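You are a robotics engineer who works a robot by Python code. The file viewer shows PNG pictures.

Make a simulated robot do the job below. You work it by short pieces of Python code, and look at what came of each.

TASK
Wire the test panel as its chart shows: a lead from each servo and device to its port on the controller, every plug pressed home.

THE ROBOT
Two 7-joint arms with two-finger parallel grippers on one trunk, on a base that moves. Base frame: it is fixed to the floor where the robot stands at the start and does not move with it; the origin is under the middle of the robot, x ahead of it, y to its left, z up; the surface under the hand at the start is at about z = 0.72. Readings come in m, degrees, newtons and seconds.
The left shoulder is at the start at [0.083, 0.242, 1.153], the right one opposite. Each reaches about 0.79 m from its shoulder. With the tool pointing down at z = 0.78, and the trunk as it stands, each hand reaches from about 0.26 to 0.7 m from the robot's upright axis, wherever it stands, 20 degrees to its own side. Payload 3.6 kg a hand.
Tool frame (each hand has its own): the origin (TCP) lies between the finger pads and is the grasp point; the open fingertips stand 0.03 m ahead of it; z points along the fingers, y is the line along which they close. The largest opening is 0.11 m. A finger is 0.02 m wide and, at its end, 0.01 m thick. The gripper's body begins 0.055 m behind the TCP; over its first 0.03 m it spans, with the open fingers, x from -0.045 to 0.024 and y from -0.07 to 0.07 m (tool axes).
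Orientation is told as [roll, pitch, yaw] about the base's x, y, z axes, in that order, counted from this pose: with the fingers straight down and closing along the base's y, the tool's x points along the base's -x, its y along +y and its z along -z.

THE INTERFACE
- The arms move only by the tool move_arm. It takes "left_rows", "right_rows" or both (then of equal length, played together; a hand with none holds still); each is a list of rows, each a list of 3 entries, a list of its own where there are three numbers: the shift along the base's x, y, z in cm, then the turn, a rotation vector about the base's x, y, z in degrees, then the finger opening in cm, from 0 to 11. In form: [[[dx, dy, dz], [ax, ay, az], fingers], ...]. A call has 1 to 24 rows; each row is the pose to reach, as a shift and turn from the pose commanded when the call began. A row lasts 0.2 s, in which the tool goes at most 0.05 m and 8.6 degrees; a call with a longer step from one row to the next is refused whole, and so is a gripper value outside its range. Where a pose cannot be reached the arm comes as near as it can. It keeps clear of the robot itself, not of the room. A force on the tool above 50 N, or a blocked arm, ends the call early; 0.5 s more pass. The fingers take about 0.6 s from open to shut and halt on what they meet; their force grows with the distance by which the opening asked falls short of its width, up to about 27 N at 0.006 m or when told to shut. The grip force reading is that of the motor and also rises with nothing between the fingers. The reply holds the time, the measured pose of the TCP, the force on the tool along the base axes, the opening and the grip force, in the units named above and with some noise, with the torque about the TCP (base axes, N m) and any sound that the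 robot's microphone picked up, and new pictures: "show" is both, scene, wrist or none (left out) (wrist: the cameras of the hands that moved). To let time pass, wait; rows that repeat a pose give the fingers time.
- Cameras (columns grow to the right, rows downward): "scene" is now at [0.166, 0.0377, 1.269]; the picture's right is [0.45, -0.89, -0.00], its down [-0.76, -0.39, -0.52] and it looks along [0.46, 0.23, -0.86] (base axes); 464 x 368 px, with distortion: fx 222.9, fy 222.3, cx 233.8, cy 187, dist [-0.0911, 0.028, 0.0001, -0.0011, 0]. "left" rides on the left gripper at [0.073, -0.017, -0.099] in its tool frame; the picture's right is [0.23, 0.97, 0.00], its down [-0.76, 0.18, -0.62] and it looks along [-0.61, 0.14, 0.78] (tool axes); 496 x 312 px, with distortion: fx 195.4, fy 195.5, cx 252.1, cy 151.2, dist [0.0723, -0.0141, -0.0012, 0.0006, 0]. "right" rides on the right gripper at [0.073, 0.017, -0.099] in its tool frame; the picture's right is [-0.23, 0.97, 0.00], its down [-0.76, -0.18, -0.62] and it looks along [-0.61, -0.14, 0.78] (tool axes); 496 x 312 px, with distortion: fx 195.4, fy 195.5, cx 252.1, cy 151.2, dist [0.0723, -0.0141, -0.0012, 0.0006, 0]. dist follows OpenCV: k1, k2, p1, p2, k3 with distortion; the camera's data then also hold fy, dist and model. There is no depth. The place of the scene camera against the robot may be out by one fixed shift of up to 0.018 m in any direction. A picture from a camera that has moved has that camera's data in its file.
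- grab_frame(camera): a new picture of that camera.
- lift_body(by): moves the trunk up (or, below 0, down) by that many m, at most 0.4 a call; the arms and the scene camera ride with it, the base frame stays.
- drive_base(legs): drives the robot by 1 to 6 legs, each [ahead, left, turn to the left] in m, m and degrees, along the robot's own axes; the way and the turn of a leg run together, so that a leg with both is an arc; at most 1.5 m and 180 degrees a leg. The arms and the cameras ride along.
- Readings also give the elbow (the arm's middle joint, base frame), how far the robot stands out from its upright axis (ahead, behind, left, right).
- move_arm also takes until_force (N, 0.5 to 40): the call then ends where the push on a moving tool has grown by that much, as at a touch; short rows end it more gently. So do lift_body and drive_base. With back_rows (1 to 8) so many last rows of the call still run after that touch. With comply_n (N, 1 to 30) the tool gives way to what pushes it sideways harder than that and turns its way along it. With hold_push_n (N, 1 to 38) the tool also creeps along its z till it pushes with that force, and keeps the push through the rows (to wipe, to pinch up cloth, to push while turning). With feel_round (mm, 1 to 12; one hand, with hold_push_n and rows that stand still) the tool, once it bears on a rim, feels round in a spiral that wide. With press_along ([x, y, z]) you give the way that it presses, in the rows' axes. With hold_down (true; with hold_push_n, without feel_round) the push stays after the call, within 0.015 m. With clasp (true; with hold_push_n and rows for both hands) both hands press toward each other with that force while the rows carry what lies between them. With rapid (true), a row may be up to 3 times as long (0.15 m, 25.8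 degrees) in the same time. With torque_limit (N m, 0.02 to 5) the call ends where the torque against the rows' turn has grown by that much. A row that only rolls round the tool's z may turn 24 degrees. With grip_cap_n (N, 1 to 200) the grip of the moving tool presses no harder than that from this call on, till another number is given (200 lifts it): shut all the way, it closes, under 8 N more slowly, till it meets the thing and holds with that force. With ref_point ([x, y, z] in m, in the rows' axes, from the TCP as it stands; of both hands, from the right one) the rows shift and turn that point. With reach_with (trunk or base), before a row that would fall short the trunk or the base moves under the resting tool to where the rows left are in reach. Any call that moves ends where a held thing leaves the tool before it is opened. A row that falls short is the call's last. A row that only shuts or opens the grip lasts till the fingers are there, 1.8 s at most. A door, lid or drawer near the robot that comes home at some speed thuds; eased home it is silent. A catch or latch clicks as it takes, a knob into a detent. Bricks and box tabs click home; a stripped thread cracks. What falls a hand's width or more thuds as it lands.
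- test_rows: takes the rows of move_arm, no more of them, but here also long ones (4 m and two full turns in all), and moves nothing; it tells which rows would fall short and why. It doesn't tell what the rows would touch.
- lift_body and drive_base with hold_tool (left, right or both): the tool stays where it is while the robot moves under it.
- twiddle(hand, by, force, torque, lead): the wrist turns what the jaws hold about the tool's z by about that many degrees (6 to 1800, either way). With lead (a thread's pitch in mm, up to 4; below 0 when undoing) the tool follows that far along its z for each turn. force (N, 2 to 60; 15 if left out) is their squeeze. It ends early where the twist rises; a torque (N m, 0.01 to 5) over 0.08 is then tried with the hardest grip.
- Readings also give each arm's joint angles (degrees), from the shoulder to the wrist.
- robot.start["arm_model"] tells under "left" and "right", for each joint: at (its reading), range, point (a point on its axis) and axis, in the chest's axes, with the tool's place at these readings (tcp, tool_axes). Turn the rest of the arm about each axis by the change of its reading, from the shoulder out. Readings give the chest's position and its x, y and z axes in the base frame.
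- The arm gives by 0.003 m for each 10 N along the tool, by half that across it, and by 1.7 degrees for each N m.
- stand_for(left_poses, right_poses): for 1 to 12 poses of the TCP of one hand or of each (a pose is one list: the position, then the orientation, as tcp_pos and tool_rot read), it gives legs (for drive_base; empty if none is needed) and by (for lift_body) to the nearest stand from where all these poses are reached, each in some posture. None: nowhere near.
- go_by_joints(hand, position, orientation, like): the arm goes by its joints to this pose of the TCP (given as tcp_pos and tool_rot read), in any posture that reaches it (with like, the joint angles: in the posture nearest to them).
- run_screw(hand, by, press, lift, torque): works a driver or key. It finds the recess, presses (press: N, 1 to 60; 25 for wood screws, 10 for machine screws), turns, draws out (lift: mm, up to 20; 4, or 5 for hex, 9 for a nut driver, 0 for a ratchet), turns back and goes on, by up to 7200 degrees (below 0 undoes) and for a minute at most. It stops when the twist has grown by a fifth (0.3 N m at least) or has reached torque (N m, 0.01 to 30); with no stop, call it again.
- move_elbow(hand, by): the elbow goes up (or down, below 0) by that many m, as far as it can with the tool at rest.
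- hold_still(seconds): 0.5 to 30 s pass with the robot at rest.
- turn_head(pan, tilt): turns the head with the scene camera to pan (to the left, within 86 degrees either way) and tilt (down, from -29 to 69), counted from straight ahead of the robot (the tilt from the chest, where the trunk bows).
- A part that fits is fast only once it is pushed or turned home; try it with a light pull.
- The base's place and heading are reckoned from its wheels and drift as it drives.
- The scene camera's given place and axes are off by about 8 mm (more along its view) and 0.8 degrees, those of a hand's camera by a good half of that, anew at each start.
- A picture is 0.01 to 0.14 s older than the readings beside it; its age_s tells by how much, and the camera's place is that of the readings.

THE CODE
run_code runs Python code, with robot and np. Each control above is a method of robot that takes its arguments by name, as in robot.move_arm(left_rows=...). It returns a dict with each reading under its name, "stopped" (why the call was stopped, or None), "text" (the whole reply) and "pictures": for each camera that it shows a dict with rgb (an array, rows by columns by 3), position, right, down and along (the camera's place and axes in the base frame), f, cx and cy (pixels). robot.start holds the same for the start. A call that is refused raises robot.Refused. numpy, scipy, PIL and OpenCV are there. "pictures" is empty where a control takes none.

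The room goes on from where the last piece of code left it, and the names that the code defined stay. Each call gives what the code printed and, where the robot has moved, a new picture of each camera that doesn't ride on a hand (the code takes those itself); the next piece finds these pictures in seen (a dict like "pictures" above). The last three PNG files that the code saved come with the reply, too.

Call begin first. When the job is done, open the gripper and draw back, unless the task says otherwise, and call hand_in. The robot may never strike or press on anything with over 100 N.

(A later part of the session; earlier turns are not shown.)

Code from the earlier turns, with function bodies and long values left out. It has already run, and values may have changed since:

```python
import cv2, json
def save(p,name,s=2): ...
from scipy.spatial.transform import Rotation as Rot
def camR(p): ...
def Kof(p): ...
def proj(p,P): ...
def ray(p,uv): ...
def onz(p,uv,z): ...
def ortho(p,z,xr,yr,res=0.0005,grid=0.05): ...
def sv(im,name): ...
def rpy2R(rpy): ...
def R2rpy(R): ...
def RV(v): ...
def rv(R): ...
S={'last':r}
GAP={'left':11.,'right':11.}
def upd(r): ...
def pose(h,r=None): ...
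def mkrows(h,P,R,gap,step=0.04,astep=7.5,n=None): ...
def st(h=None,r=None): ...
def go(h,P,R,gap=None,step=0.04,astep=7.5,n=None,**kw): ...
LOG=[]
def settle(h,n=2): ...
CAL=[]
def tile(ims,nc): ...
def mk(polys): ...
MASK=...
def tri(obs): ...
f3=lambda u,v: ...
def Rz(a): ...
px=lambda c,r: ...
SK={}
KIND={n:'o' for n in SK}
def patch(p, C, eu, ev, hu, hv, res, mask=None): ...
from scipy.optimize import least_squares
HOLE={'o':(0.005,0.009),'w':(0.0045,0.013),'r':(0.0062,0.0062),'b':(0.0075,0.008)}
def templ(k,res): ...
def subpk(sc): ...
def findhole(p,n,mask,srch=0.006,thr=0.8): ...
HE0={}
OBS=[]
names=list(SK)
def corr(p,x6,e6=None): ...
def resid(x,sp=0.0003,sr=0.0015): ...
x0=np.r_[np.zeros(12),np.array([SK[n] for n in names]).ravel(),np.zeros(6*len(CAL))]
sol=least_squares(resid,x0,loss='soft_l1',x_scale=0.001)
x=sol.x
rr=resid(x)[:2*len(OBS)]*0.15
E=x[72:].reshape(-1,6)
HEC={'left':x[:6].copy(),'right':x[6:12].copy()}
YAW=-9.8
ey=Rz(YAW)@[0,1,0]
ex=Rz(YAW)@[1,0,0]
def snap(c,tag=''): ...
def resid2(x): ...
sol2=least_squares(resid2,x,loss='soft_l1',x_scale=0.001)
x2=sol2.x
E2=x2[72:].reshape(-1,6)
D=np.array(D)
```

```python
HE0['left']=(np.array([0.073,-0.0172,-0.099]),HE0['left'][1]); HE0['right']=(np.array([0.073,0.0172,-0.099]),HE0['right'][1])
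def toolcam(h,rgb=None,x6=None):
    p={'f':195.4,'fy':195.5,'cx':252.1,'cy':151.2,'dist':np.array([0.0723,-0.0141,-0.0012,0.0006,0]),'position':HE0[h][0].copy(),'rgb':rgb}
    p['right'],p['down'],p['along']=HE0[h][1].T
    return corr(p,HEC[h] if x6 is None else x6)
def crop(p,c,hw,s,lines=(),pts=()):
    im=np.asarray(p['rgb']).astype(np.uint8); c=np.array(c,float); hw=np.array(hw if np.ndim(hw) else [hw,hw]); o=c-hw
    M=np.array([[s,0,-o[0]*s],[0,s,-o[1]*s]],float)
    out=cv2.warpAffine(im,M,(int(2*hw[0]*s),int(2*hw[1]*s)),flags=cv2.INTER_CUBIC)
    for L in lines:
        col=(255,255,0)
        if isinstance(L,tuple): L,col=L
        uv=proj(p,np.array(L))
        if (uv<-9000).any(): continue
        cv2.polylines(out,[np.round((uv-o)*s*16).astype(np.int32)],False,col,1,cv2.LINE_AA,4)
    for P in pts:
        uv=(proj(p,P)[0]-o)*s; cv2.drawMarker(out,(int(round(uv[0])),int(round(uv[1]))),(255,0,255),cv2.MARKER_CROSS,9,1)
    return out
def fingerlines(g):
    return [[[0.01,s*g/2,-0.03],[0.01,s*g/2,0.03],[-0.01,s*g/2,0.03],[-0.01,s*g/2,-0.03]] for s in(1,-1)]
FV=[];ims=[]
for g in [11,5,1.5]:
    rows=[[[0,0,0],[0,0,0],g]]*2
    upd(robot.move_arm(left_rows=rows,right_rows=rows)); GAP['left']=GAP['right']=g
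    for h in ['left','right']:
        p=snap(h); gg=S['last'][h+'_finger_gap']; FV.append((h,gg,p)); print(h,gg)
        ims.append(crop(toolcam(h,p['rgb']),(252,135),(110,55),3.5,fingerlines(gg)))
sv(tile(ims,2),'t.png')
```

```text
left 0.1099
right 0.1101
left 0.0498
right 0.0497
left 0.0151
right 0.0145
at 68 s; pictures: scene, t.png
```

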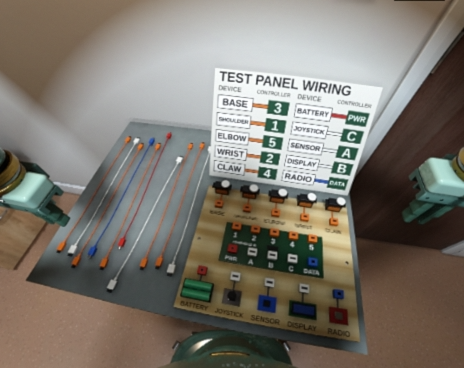

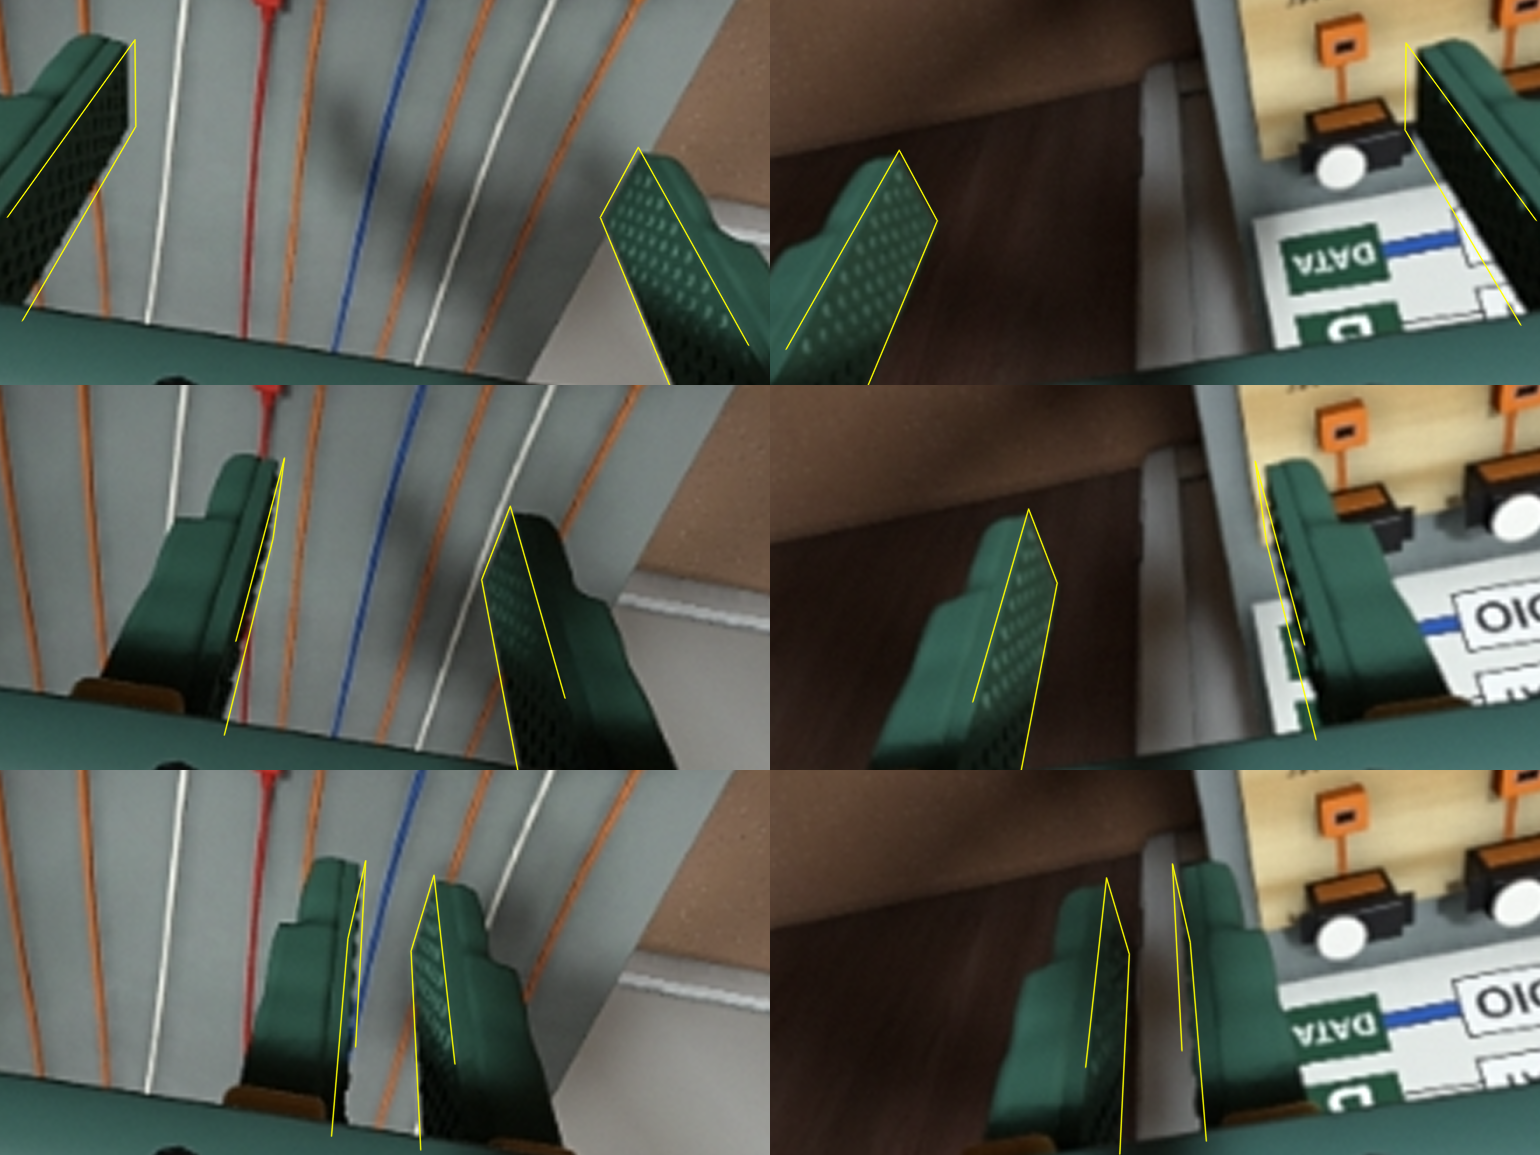

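```python
def avgR(A,B,w=0.5): return RV(rv(B@A.T)*w)@A
def toolfromcam(p):
    h=p['cam']; raw=p.get('raw',p); R=camR(raw).T@HE0[h][1].T; return raw['position']-R@HE0[h][0],R
def camat(h,P,R,rgb,x6=None):
    q=toolcam(h,rgb,x6); Rc=R@camR(q).T; q['position']=P+R@q['position']; q['right'],q['down'],q['along']=Rc.T; q['cam']=h; q['P']=np.array(P); q['R']=R; return q
CAL0=list(CAL)
for i,p in enumerate(CAL0):
    P1,R1=pose(p['cam'],p['st']); P2,R2=toolfromcam(p)
    CAL[i]=camat(p['cam'],(P1+P2)/2,avgR(R1,R2),p['rgb'],np.zeros(6))
sol=least_squares(lambda x:resid(x,0.0006,0.001),x2,loss='soft_l1',x_scale=0.001); x=sol.x
print(x[:12]*1000,x[72:].reshape(-1,6).std(0)*1000)
HEC={'left':x[:6].copy(),'right':x[6:12].copy()}
for n,P in zip(names,x[12:72].reshape(20,3)): SK[n]=P.copy(); print(n,np.round(P,4),end='; ')
# commanded pose tracking
CMD={h:pose(h) for h in['left','right']}
def path_rows(h,poses,gap):
    p0,Rc=CMD[h]; gs=gap if np.ndim(gap) else [gap]*len(poses)
    return [[[float(v) for v in (np.array(P)-p0)*100],[float(v) for v in rv(R@Rc.T)],float(g)] for (P,R),g in zip(poses,gs)]
def interp(a,b,step=0.04,astep=7.5,n=1):
    d=np.array(b[0],float)-a[0]; w=rv(b[1]@a[1].T)
    m=int(max(n,np.ceil(np.linalg.norm(d)/step),np.ceil(np.linalg.norm(w)/astep)))
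    return [(a[0]+d*(i+1)/m,RV(w*(i+1)/m)@a[1]) for i in range(m)]
def fuse(h,r,gain=0.25):
    P,R=pose(h,r); Pc,Rc=CMD[h]; e=np.linalg.norm(P-Pc); a=np.linalg.norm(rv(R@Rc.T))
    if e>0.006 or a>1.5: print('!!',h,'off by',np.round((P-Pc)*1000,1),np.round(rv(R@Rc.T),1))
    elif np.linalg.norm(r[h+'_ft_force'])<3: CMD[h]=(Pc+gain*(P-Pc),avgR(Rc,R,gain))
def play(paths,gaps=None,gain=0.25,**kw):
    gaps=gaps or {}; n=max(len(v) for v in paths.values()); r=None
    for h in paths: paths[h]=list(paths[h])+[paths[h][-1]]*(n-len(paths[h]))
    for k in range(0,n,24):
        a={h+'_rows':path_rows(h,paths[h][k:k+24],gaps.get(h,GAP[h])) for h in paths}
        r=upd(robot.move_arm(**a,**kw))
        for h in paths:
            GAP[h]=gaps.get(h,GAP[h])
            CMD[h]=pose(h,r) if r['stopped'] else (np.array(paths[h][k:k+24][-1][0],float),paths[h][k:k+24][-1][1])
        if r['stopped']: print('STOPPED',r['stopped']); return r
    if gain:
        for h in paths: fuse(h,r,gain)
    return r
def go(h,P,R=None,gap=None,step=0.04,astep=7.5,n=1,hold=1,gain=0.25,**kw):
    if R is None: R=CMD[h][1]
    ps=interp(CMD[h],(P,R),step,astep,n); ps+=[ps[-1]]*hold
    return play({h:ps},{} if gap is None else {h:gap},gain,**kw)
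def test(h,poses):
    t=robot.test_rows(**{h+'_rows':path_rows(h,poses,GAP[h])})['text']; return t
def snap(c,tag=''):
    p=robot.grab_frame(camera=c)['pictures'][c]; p['cam']=c
    if c in HEC:
        P1,R1=pose(c); P2,R2=toolfromcam(p); P=(P1+P2)/2; R=avgR(R1,R2)
        if np.linalg.norm(CMD[c][0]-P)<0.003 and np.linalg.norm(S['last'][c+'_ft_force'])<3: P=(P+CMD[c][0])/2; R=avgR(R,CMD[c][1],0.3)
        p=camat(c,P,R,p['rgb'])
    p['tag']=tag; p['st']={k:v for k,v in S['last'].items() if k!='pictures'}
    LOG.append(p); return p
PV=[]
for P,e in [([0.345,0.19,0.79],[0,10,-10]),([0.33,0.19,0.785],[0,0,-95]),([0.37,0.33,0.79],[0,10,-10]),([0.35,0.34,0.785],[0,0,-95])]:
    go('left',P,rpy2R(e),gap=11); st('left'); PV.append(snap('left'))
sv(tile([crop(p,(252,100),(150,100),2.5) for p in PV],2),'t.png')
```

```text
[ 0.146679    1.37107869 -5.49212877 -9.60646827 -4.06847005  2.98647797
 -0.29351072  1.51560992 -4.51704477 -3.74174265  6.12175809 -1.11697809] [0.39812435 0.45451739 0.43211152 0.23677391 0.21468028 0.60883497]
BASE [0.4907 0.0359 0.7444]; SHOULDER [ 0.4773 -0.0411  0.7442]; ELBOW [ 0.4638 -0.1182  0.7441]; WRIST [ 0.4503 -0.1952  0.7445]; CLAW [ 0.4368 -0.2722  0.7444]; 1 [ 0.4211 -0.013   0.7495]; 2 [ 0.4128 -0.0604  0.7494]; 3 [ 0.4045 -0.1077  0.7494]; 4 [ 0.3962 -0.1553  0.7493]; 5 [ 0.388  -0.2026  0.7494]; PWR [ 0.3618 -0.0026  0.7495]; A [ 0.3535 -0.0501  0.7494]; B [ 0.3452 -0.0974  0.7495]; C [ 0.3369 -0.1447  0.7496]; DATA [ 0.3285 -0.1921  0.7494]; BATTERY [0.3109 0.0675 0.7445]; JOYSTICK [ 0.2975 -0.0097  0.7449]; SENSOR [ 0.284  -0.0867  0.7445]; DISPLAY [ 0.2706 -0.1637  0.7444]; RADIO [ 0.2572 -0.2405  0.7447]; left [0.3447 0.19   0.7879] [ -0.1  10.4 -10. ] F [-0.7, -0.4, -0.4] gap 0.1096 g 0.1 J [65, 47, -85, 120, 102, -107, 97] elb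 [0.28 0.45 1.02] t 69.2 
left [0.3301 0.189  0.7837] [ -0.1   0.1 -95.3] F [-0.7, -0.3, -0.3] gap 0.1096 g 0.0 J [58, 51, -82, 130, 87, -106, 16] elb [0.25 0.47 1.01] t 72.2 
left [0.3717 0.3301 0.79  ] [ -0.1  10.2 -10. ] F [-0.1, -0.3, 0.6] gap 0.1096 g 0.0 J [61, 66, -78, 114, 103, -100, 69] elb [0.21 0.52 1.06] t 75.1 
left [0.3509 0.3382 0.784 ] [  0.    0.1 -95.2] F [0.3, -0.9, -0.2] gap 0.1096 g 0.1 J [52, 74, -74, 124, 87, -86, -18] elb [0.16 0.54 1.08] t 77.8
at 78 s; pictures: scene, t.png
```

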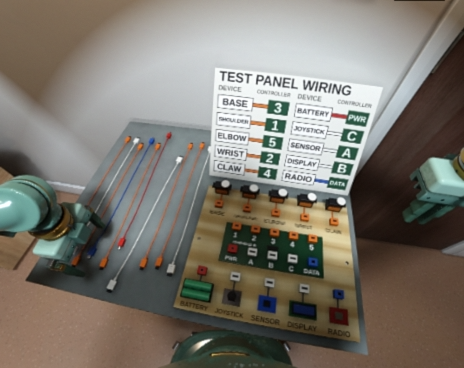

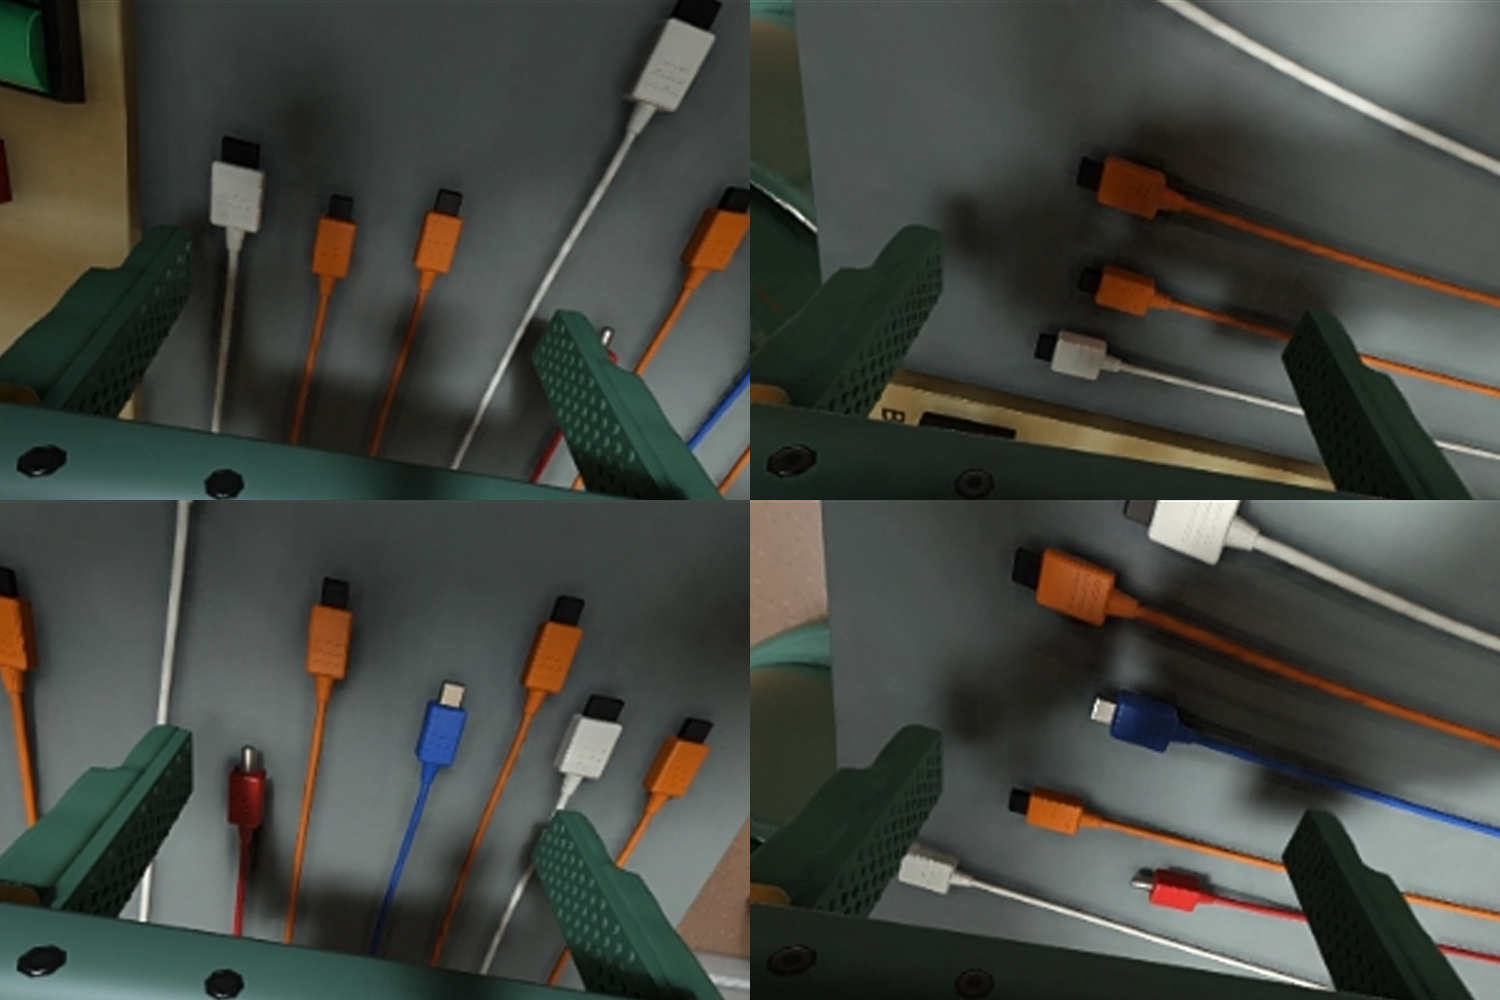

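```python
go('left',[0.29,0.21,0.80],rpy2R([0,0,-10]),gap=2)
go('left',[0.29,0.21,0.762]); st('left'); print(CMD['left'][0])
z0=CMD['left'][0].copy()
r=go('left',[0.29,0.21,0.742],step=0.001,hold=0,until_force=2.5,gain=0); st('left'); print(r['text'][:400])
r=upd(robot.hold_still(seconds=0.6)); st('left'); p=snap('left'); print(p['P'])
go('left',[0.29,0.21,0.80]); st('left')
```

```text
left [0.2906 0.2096 0.7598] [  0.2   0.3 -10.1] F [1.1, 0.6, 0.1] gap 0.0195 g 0.1 J [47, 56, -80, 134, 77, -103, 100] elb [0.21 0.48 0.99] t 81.2 
[0.29015 0.2099  0.76145]
STOPPED stopped in row 15 (left hand): the force on the tool changed by as much as was asked; the commanded pose now lies on the row's line, as far along as the tool got
left [0.2905 0.2102 0.7506] [  0.2   0.1 -10.1] F [0.9, -1.0, 1.4] gap 0.0195 g 0.1 J [46, 55, -80, 132, 75, -102, 98] elb [0.2  0.48 0.99] t 84.6 stopped in row 15 (left hand): the force on the tool changed by as much as was asked; the commanded pose now lies on the row's line, as far along as the tool got
time: 84.6
left_tcp_pos: [0.2905, 0.2102, 0.7506]
left_tool_rot: [0.2, 0.1, -10.1]
left_ft_force: [0.9, -1.0, 1.4]
left_wrist_torque: [-0.03, -0.04, 0.03]
left_finger_gap: 0.0195
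left_grasp_force: 0.1
left_joint angles: [46.0, 55.1, -80.4, 132.1, 75.3, -101.5, 98.2]
left_elbow: [0.2042, 0.4807, 0.9916]
right_tcp_pos: [0.3554, -0.3341, 0.9486]
right_tool_rot: [0.1, 0.0, -10.0]
right_ft_force: [-0.8
left [0.2905 0.2102 0.7506] [  0.2   0.2 -10.1] F [0.8, 1.0, 2.1] gap 0.0195 g 0.0 J [46, 55, -80, 132, 75, -102, 98] elb [0.2  0.48 0.99] t 85.2 
[0.29044452 0.20965701 0.75059028]
left [0.2905 0.2102 0.799 ] [  0.1   0.  -10. ] F [-0.2, 0.4, -0.1] gap 0.0195 g 0.1 J [52, 57, -79, 139, 85, -108, 104] elb [0.21 0.49 1.01] t 86.1
at 86 s; pictures: scene
```

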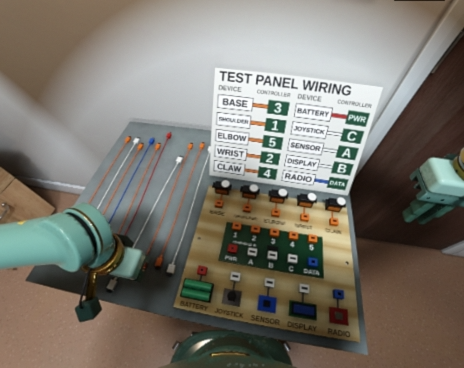

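```python
ZT=0.7205
a=ortho(PV[0],0.730,(0.29,0.36),(0.13,0.24),0.00015,0.01); b=ortho(PV[1],0.730,(0.29,0.36),(0.13,0.24),0.00015,0.01)
c=ortho(PV[2],0.730,(0.315,0.385),(0.275,0.385),0.00015,0.01); d=ortho(PV[3],0.730,(0.315,0.385),(0.275,0.385),0.00015,0.01)
h=min(i.shape[0] for i in(a,b,c,d)); w=min(i.shape[1] for i in(a,b,c,d))
sv(tile([i[:h,:w] for i in(a,b,c,d)],2),'t.png')
```

```text
at 86 s; pictures: t.png
```

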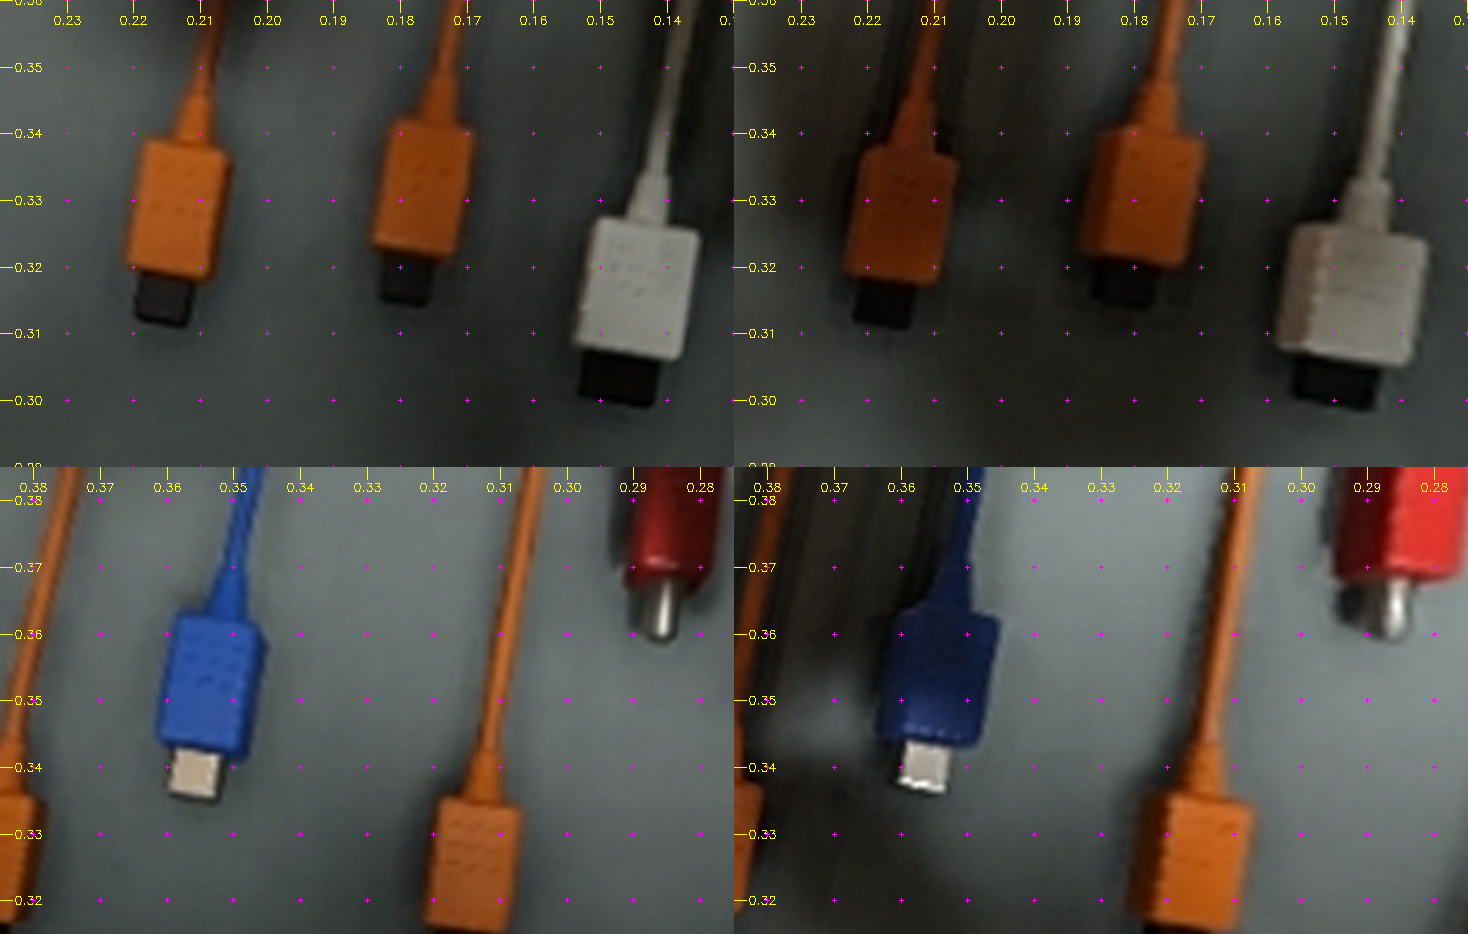

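```python
from scipy.optimize import minimize
from scipy.ndimage import map_coordinates
# plug frame columns: a (to the blade), w (width), n (thickness); origin: middle of the body's front face
DIM={'o':dict(L=.020,W=.013,T=.008,pl=.008,pw=.008,pt=.004),'w':dict(L=.020,W=.016,T=.008,pl=.008,pw=.012,pt=.0035),
     'b':dict(L=.020,W=.013,T=.011,pl=.008,pw=.0072,pt=.0065),'r':dict(L=.020,W=.011,T=.011,pl=.008,pw=.0052,pt=.0052)}
def boxpts(a0,a1,W,T): return np.array([[a,w,n] for a in(a0,a1) for w in(-W/2,W/2) for n in(-T/2,T/2)])
EDG=[(0,1),(2,3),(4,5),(6,7),(0,2),(1,3),(4,6),(5,7),(0,4),(1,5),(2,6),(3,7)]
def parts(k,d=None):
    d=d or DIM[k]; return boxpts(-d['L'],0,d['W'],d['T']),boxpts(0,d['pl'],d['pw'],d['pt'])
def plines(k,O,F,col=(0,255,0),p=None):
    out=[]
    for B in parts(k):
        B=O+B@F.T
        if p is None: out+=[([B[i],B[j]],col) for i,j in EDG]
        else:
            hl=cv2.convexHull(proj(p,B).astype(np.float32),returnPoints=False).ravel(); out.append(([B[i] for i in list(hl)+[hl[0]]],col))
    return out
def hitbox(C,Pts,O,F,lo,hi,eps=0.0004):
    o=(C-O)@F; d=(Pts-C)@F; L=np.linalg.norm(d,axis=1); d=np.where(abs(d)<1e-12,1e-12,d)
    t1=(np.array(lo)-o)/d; t2=(np.array(hi)-o)/d
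    tn=np.minimum(t1,t2).max(1); tf=np.maximum(t1,t2).min(1)
    return (tn<tf)&(tn<1-eps/L)&(tf>0)
def handboxes(P,R,g,m=0.0007):
    B=[(P,R,[-0.045,-0.07,-0.085],[0.024,0.07,-0.055])]
    for s in(1,-1):
        for z0,z1,t in[(-0.06,0.008,0.017),(0.0,0.03,0.010)]:
            y=sorted([s*(g/2+0.0003),s*(g/2+t+m)]); B.append((P,R,[-0.01-m,y[0],z0],[0.01+m,y[1],z1+m]))
    return B
def feat(p,k):
    key='feat'+k
    if key not in p:
        im=cv2.GaussianBlur(np.asarray(p['rgb']).astype(np.float32),(0,0),0.5); R_,G_,B_=im[...,0],im[...,1],im[...,2]; s=im.sum(2)+40
        lum=np.log(im.mean(2)+20)
        f={'o':(R_-B_)/s*2.2,'r':(R_-G_)/s*2.0,'b':(B_-R_)/s*2.5,'w':np.log(im.min(2)+20)}[k]
        p[key]=(f,-lum if k in'ow' else lum)
    return p[key]
def edgesamples(p,k,O,F,occ,d=None):
    d=d or DIM[k]; out=[]; Bs=parts(k,d)
    for ip,B in enumerate(Bs):
        uv=proj(p,O+B@F.T); hl=cv2.convexHull(uv.astype(np.float32),returnPoints=False).ravel(); cen=uv.mean(0)
        for i,j in zip(hl,np.roll(hl,-1)):
            e=uv[j]-uv[i]; Ln=np.linalg.norm(e)
            if Ln<1.5: continue
            nrm=np.array([e[1],-e[0]])/Ln
            if nrm@(uv[i]-cen)<0: nrm=-nrm
            m=max(2,int(Ln)); t=0.12+0.76*(np.arange(m)+.5)/m
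            Q=B[i]+t[:,None]*(B[j]-B[i]); W=O+Q@F.T; ok=np.ones(m,bool)
            for b in occ: ok&=~hitbox(p['position'],W,*b)
            ok&=~hitbox(p['position'],W,O,F,[-d['L']-0.009,-0.0033,-0.0033],[-d['L'],0.0033,0.0033],-0.03) if ip==0 else ~hitbox(p['position'],W,O,F,Bs[0][0]-0.0004,Bs[0][7]+0.0004,-0.03)
            if ip==0 and k!='o' and k!='w': ok&=~hitbox(p['position'],W,O,F,Bs[1][0],Bs[1][7],-0.03)
            out+=[(ip,*q,*nrm) for q in Q[ok]]
    return np.array(out).reshape(-1,6)
def escore(p,k,O,F,Sm,w=1.0,pw=None):
    if len(Sm)==0: return 0.
    uv=proj(p,O+Sm[:,1:4]@F.T); nr=Sm[:,4:6]; fb,fp=feat(p,k); tot=0
    if pw is None: pw=0.6 if k in'ow' else 0.15
    for ip,f,wt in((0,fb,1),(1,fp,pw)):
        s=Sm[:,0]==ip
        if not s.any(): continue
        a=uv[s]-nr[s]*w; b=uv[s]+nr[s]*w
        dd=map_coordinates(f,a.T[::-1],order=1,mode='nearest')-map_coordinates(f,b.T[::-1],order=1,mode='nearest')
        tot+=wt*np.tanh(dd/0.8).sum()
    return tot/len(Sm)
def fitplug(views,k,O,F,dofs,rng,nstart=300,prior=0.0,seed=0):
    # views: [(pic, occluders)], dofs: indices into (ta,tw,tn,ra,rw,rn) in mm / degrees, turned about the body's middle
    rs=np.random.RandomState(seed); rng=np.array(rng,float); cm=np.array([-0.008,0,0])
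    def mkp(v):
        q=np.zeros(6); q[dofs]=v; F2=F@RV(q[3:]); return O+F@(q[:3]/1000+cm)-F2@cm,F2
    def sc(v,Sms,w): 
        o,f=mkp(v); return np.mean([escore(p,k,o,f,s,w) for (p,_),s in zip(views,Sms)])-prior*np.sum((v/rng)**2)
    v=np.zeros(len(dofs)); Sms=[edgesamples(p,k,O,F,oc) for p,oc in views]
    c=[v]+list(rs.uniform(-1,1,(nstart,len(dofs)))*rng); c.sort(key=lambda v:-sc(v,Sms,2.2)); best=None
    unit=np.array([1,1,1,4,4,4.])[dofs]
    for v in c[:4]:
        for w in(1.8,0.9):
            Sms=[edgesamples(p,k,*mkp(v),oc) for p,oc in views]
            s=minimize(lambda v:-sc(v,Sms,w),v,method='Nelder-Mead',options=dict(initial_simplex=np.vstack([v,v+np.diag(unit*0.5*w)]),xatol=0.03,fatol=1e-4)); v=s.x
        if best is None or s.fun<best[0]: best=(s.fun,v)
    return (*mkp(best[1]),-best[0],best[1])
def flatF(yaw): return Rz(yaw)   # a=(cos,sin,0), w=left of it, n=up
def showplug(p,k,O,F,hw=32,s=6,extra=()):
    return crop(p,proj(p,O-F[:,0]*0.007)[0],hw,s,plines(k,O,F,p=p)+list(extra))
ims=[]
for k,xy,yaw,vs in[('w',(0.307,0.146),173,(0,1)),('o',(0.322,0.178),172,(0,1)),('o',(0.319,0.215),171,(0,1)),('b',(0.343,0.355),171,(2,3)),('r',(0.368,0.285),174,(2,3))]:
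    for v in vs:
        O,F,s,vv=fitplug([(PV[v],[])],k,np.array([*xy,ZT+DIM[k]['T']/2]),flatF(yaw),[0,1,5],[4,4,10]); print(k,np.round(O,4),round(np.degrees(np.arctan2(F[1,0],F[0,0])),1),round(s,2))
        ims.append(showplug(PV[v],k,O,F,30,6))
sv(tile(ims,4),'t.png')
def frameA(F): return np.c_[F[:,0],-F[:,1],-F[:,2]]
def frameB(F,beta):
    b=np.radians(beta); z=np.cos(b)*F[:,0]-np.sin(b)*F[:,2]; x=np.sin(b)*F[:,0]+np.cos(b)*F[:,2]; return np.c_[x,np.cross(z,x),z]
Fh=Rz(90)@RV([0,30,0]); Oh=np.array([0.38,0.08,0.90])
RA=frameA(Fh); RB=frameB(Fh,20); print(R2rpy(RA),R2rpy(RB))
print(test('left',[(Oh+Fh[:,0]*0.01-RA[:,2]*0.026,RA)])); print(test('right',[(Oh-Fh[:,0]*0.005-RB[:,2]*0.03,RB)]))
```

```text
w [0.3079 0.1453 0.7245] 169.7 0.61
w [0.306  0.1452 0.7245] 169.8 0.57
o [0.3231 0.1782 0.7245] 169.5 0.48
o [0.3208 0.1778 0.7245] 168.6 0.41
o [0.3197 0.2158 0.7245] 170.8 0.56
o [0.3175 0.2154 0.7245] 172.7 0.38
b [0.3433 0.3558 0.726 ] 170.0 0.37
b [0.3442 0.3554 0.726 ] 170.0 0.27
r [0.3696 0.2846 0.726 ] 170.9 0.36
r [0.3688 0.2825 0.726 ] 173.7 0.38
[  0. -30. -90.] [  0.  40. -90.]
every row is in reach
every row is in reach
at 86 s; pictures: scene, t.png
```

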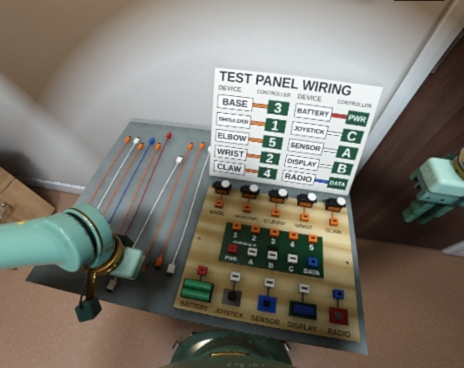

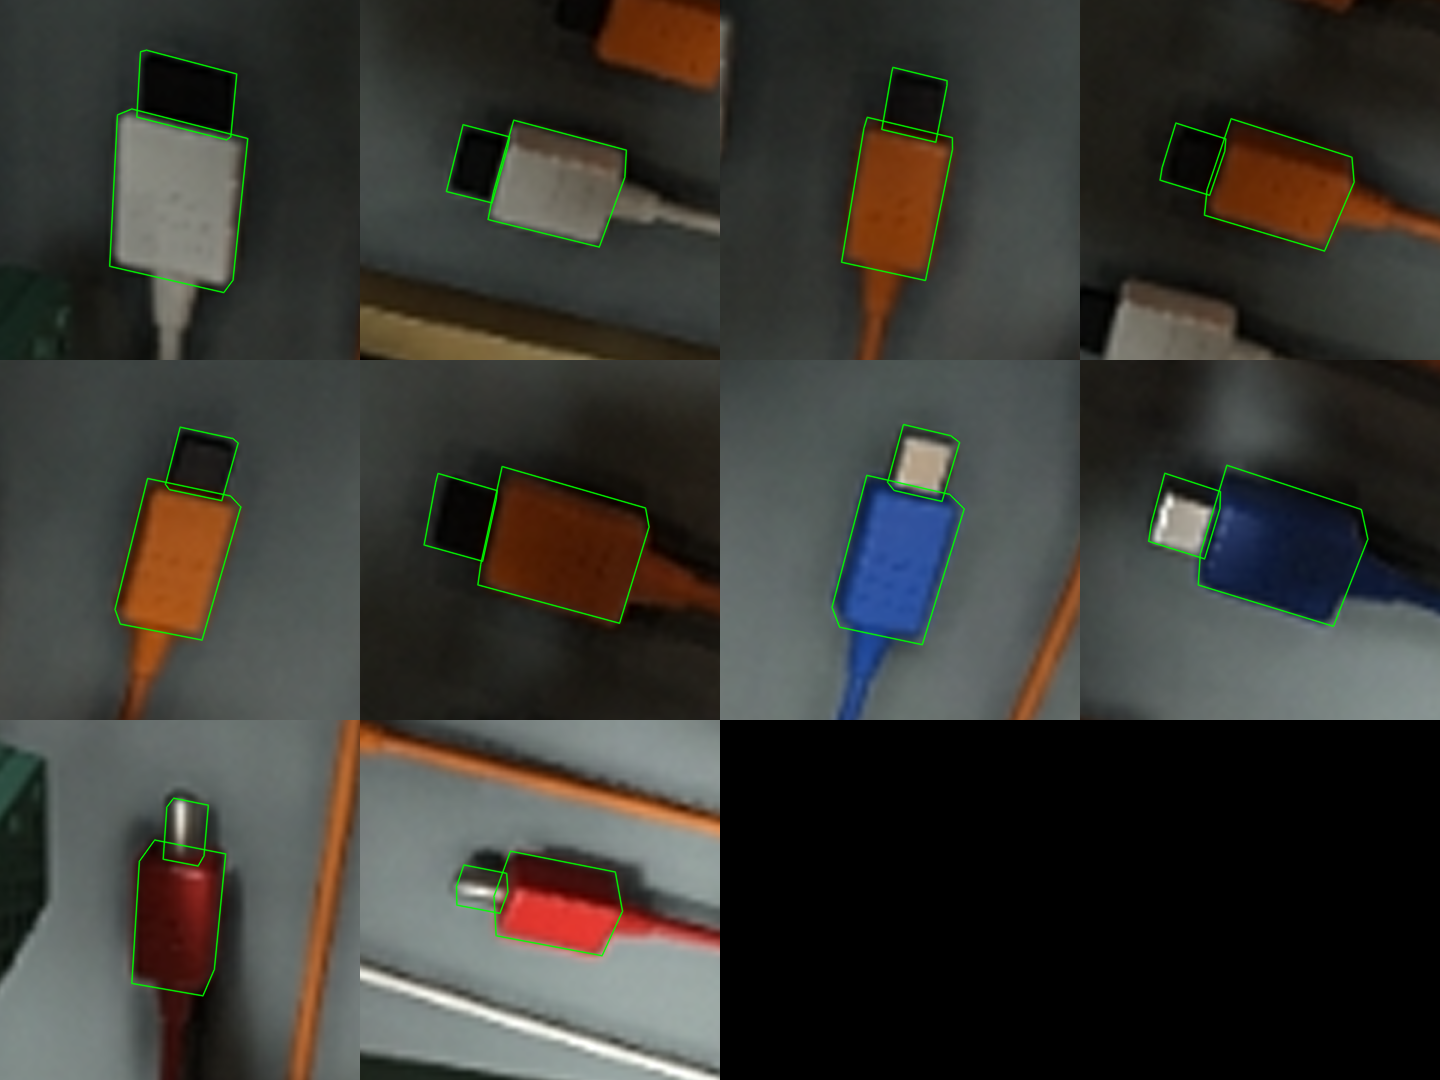

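```python
def yawof(F): return np.degrees(np.arctan2(F[1,0],F[0,0]))
def pickpose(O,F,h):  # fingertips h above the table
    R=frameA(flatF(yawof(F))); P=O+F[:,0]*0.0108; P[2]=ZT+0.03+h; return P,R
def occ_of(h,p=None):
    P,R=(p['P'],p['R']) if p is not None and p.get('cam')==h else CMD[h]
    return handboxes(P,R,S['last'][h+'_finger_gap'])
def relsnap(h):
    # picture placed at the commanded pose: good for relative moves
    p=snap(h); q=camat(h,CMD[h][0],CMD[h][1],p['rgb']); q['st']=p['st']; q['Pm']=p['P']; return q
def hover(k,O,F,gap=3.4,h=0.016,rng=(5,5,12),name='t.png'):
    go('left',*pickpose(O,F,h),gap=gap,hold=2); p=relsnap('left')
    O2,F2,s,v=fitplug([(p,occ_of('left',p))],k,O,F,[0,1,5],rng)
    print('plug',np.round(O2,4),round(yawof(F2),1),'score',round(s,2),'shift',np.round(v,1))
    im=showplug(p,k,O2,F2,50,6); sv(im,name); return O2,F2
k='w'; O=np.array([0.307,0.1453,ZT+0.004]); F=flatF(169.7)
go('left',*pickpose(O,F,0.05),gap=3.4)
O,F=hover(k,O,F); st('left')
```

```text
plug [0.3077 0.1457 0.7245] 168.7 score 0.45 shift [-0.6 -0.4 -1. ]
left [0.2973 0.1476 0.7639] [ -0.1   0.  -10.5] F [0.7, -0.6, -0.3] gap 0.0337 g 0.0 J [51, 43, -83, 131, 82, -112, 110] elb [0.25 0.44 0.97] t 87.8
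at 88 s; pictures: scene, t.png
```

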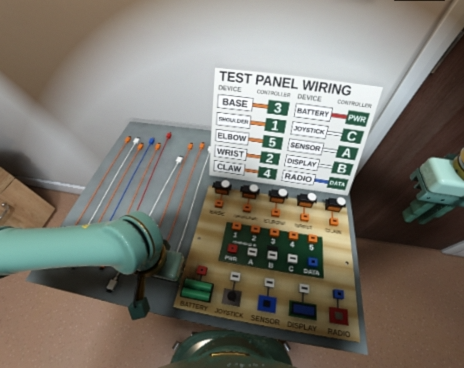

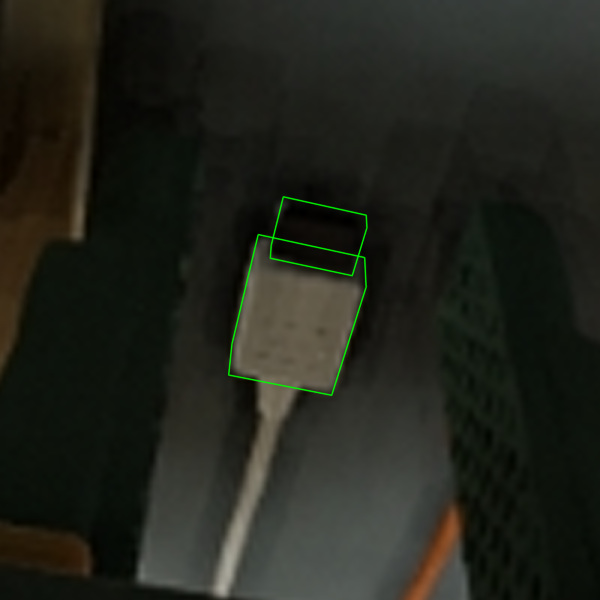

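```python
def touchdown(O,F,gap):
    go('left',*pickpose(O,F,0.006),gap=gap,hold=1,gain=0); c=CMD['left'][0].copy(); R=CMD['left'][1]
    P,_=pickpose(O,F,-0.005)
    r=go('left',P,step=0.001,hold=0,until_force=2.2,gain=0); st('left')
    if not r['stopped']: print('no touch'); return False
    # now the tips are on the table: reset height
    c[2]=ZT+0.03-0.0002; CMD['left']=(c,R)
    go('left',c+[0,0,0.0009],gain=0,hold=1); st('left'); return True
touchdown(O,F,2.6)
p=relsnap('left'); O2,F2,s,v=fitplug([(p,occ_of('left',p))],k,O,F,[0,1,5],[3,3,6]); print(O2,yawof(F2),s,v)
P,R=CMD['left']; print('in tool',np.round(R.T@(O2-P)*1000,1))
sv(showplug(p,k,O2,F2,50,6,[[P+R@np.array(q) for q in L] for L in fingerlines(S['last']['left_finger_gap'])]),'t.png')
```

```text
STOPPED stopped in row 12 (left hand): the force on the tool changed by as much as was asked; the commanded pose now lies on the row's line, as far along as the tool got
left [0.2947 0.1469 0.75  ] [  0.    0.  -11.3] F [-1.2, -0.4, 1.6] gap 0.0258 g 0.2 J [49, 43, -83, 128, 79, -110, 108] elb [0.24 0.43 0.96] t 91.5 stopped in row 12 (left hand): the force on the tool changed by as much as was asked; the commanded pose now lies on the row's line, as far along as the tool got
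left [0.2947 0.1469 0.75  ] [  0.   -0.1 -11.3] F [1.5, 0.1, 1.2] gap 0.0258 g 0.2 J [49, 43, -83, 128, 79, -110, 108] elb [0.24 0.43 0.96] t 92.0 
[0.30964519 0.14607278 0.7245    ] 167.85532320201617 0.4594268500804901 [-1.83207    -0.62761571 -0.82675719]
in tool [-12.6   0.7  26.7]
at 92 s; pictures: scene, t.png
```

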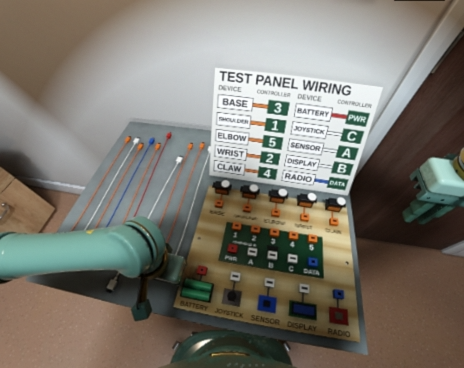

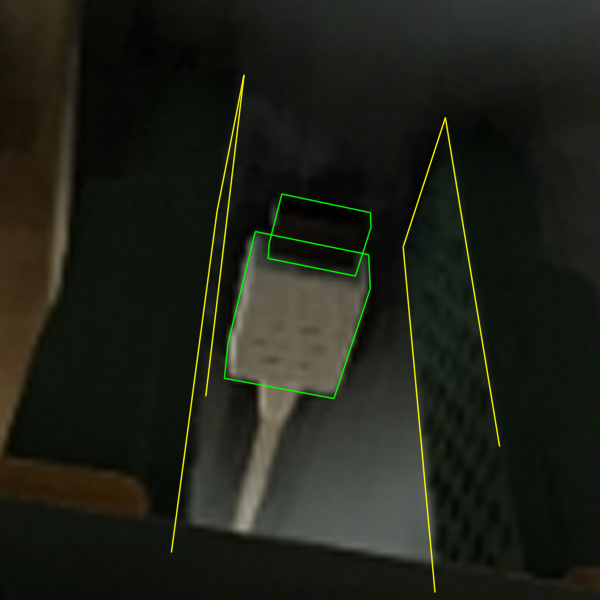

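```python
P,R=pickpose(O2,F2,0.0014); go('left',P,R,gain=0,hold=2); st('left')
def inhandA(k,O,F,dofs=[0,1,5],rng=[3,3,6]):
    p=relsnap('left'); O2,F2,s,v=fitplug([(p,occ_of('left',p))],k,O,F,dofs,rng)
    P,R=CMD['left']; print('score',round(s,2),'shift',np.round(v,1),'in tool',np.round(R.T@(O2-P)*1000,1),np.round(rv(frameA(F2).T@R),1))
    return O2,F2,showplug(p,k,O2,F2,45,5,[[P+R@np.array(q) for q in L] for L in fingerlines(S['last']['left_finger_gap'])])
O2,F2,im1=inhandA(k,O2,F2)
sv(im1,'t.png')
```

```text
left [0.2974 0.148  0.7509] [  0.    0.  -12.1] F [0.6, 1.7, 0.0] gap 0.0255 g 0.0 J [50, 42, -83, 128, 79, -110, 107] elb [0.24 0.43 0.96] t 92.7 
score 0.46 shift [ 0.4 -0.2  1.2] in tool [-10.4   0.   27.4] [-0.   0.   1.2]
at 93 s; pictures: scene, t.png
```

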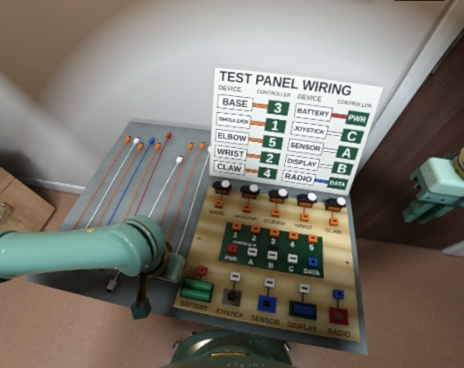

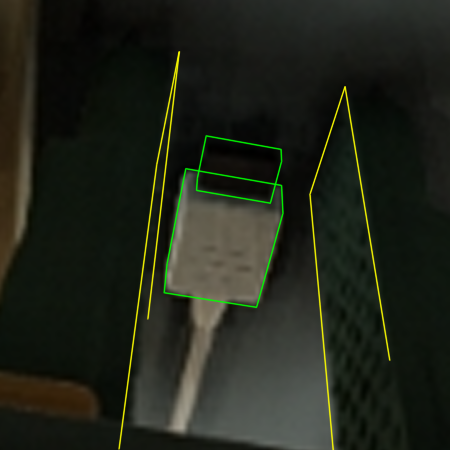

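```python
def grip(h,gap,n=2,**kw):
    r=play({h:[CMD[h]]*n},{h:gap},gain=0,**kw); st(h); return r
r=grip('left',0,3)
O2,F2,im1=inhandA(k,O2,F2)
P,R=CMD['left']; oA=R.T@(O2-P); fA=R.T@F2
go('left',P+[0,0,0.03],step=0.01,gain=0); st('left')
P,R=CMD['left']
O3,F3,im2=inhandA(k,P+R@oA,R@fA,[0,2,4],[2,2,10])
sv(np.hstack([im1,im2]),'t.png')
```

```text
left [0.2978 0.1487 0.7488] [  0.    0.  -12.1] F [-0.3, -0.3, 0.1] gap 0.0106 g 26.8 J [50, 42, -83, 128, 79, -110, 107] elb [0.24 0.43 0.96] t 93.7 
score 0.42 shift [-5.2  0.8 -5.9] in tool [-15.7   0.2  27.4] [ 0.  -0.  -4.6]
left [0.2976 0.1462 0.7829] [  0.    0.1 -12.1] F [0.2, 0.2, -0.1] gap 0.0106 g 27.2 J [54, 43, -83, 132, 86, -114, 112] elb [0.26 0.43 0.97] t 95.0 
score 0.38 shift [11.1 18.6 31.6] in tool [-5.7  1.  13. ] [-1.3 31.5 -4.5]
at 95 s; pictures: scene, t.png
```

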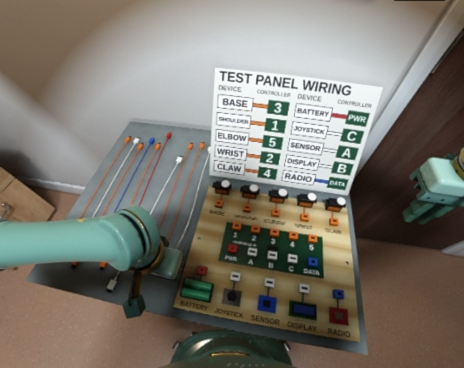

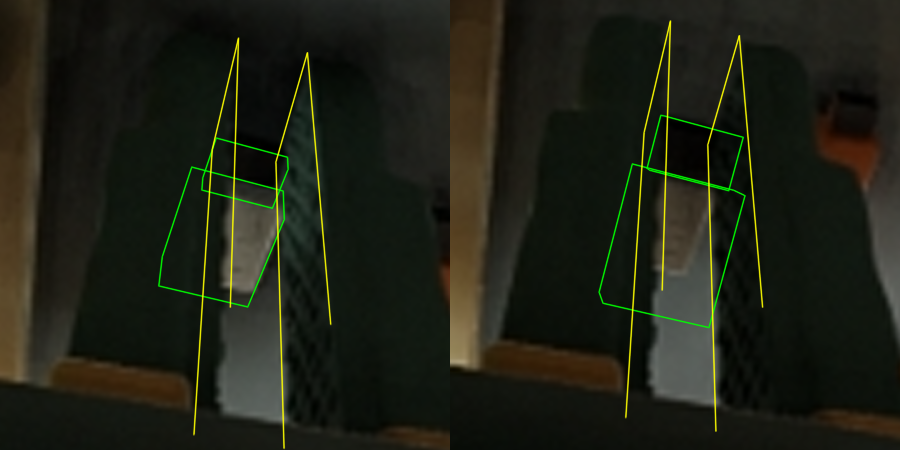

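```python
oA=np.array([-0.0106,0,0.0268]); fA=np.diag([1.,-1,-1])
def A_for(O,F): R=F@fA.T; return O-R@oA,R
def plugA(): P,R=CMD['left']; return P+R@oA,R@fA
def B_for(O,F,beta=20,back=0.0,depth=0.0052):
    R=frameB(F,beta); tip=O-F[:,0]*depth; return tip-R[:,2]*(0.03+back),R
P,R=CMD['left']; go('left',P+[0.01,0,0.09],step=0.02)
Fh=Rz(100)@RV([0,20,0]); Oh=np.array([0.34,0.13,0.89])
go('left',*A_for(Oh,Fh),step=0.02,astep=6); st('left')
PB,RB=B_for(Oh,Fh,20,0.07)
print(test('right',[(PB,RB)]))
go('right',PB+[0,-0.08,0.03],RB,gap=5); go('right',PB,RB); st('right')
p=snap('right'); O,F=plugA()
sv(crop(p,(252,110),(200,110),3.5,plines(k,O,F,p=p)),'t.png')
ps=snap('scene'); save(ps,'s.png',3)
```

```text
left [0.3364 0.1485 0.9114] [  0.  -20.1 -79.9] F [-1.0, 0.3, -0.1] gap 0.0106 g 26.9 J [55, 54, -56, 142, 104, -104, 30] elb [0.24 0.48 1.02] t 99.3 
every row is in reach
right [0.3555 0.0504 0.9562] [ -0.2  50.1 -80. ] F [-0.3, -0.3, -0.2] gap 0.0497 g 0.1 J [96, 31, -101, 122, -98, 37, -24] elb [ 0.36 -0.38  1.13] t 103.6
at 104 s; pictures: scene, t.png, s.png
```

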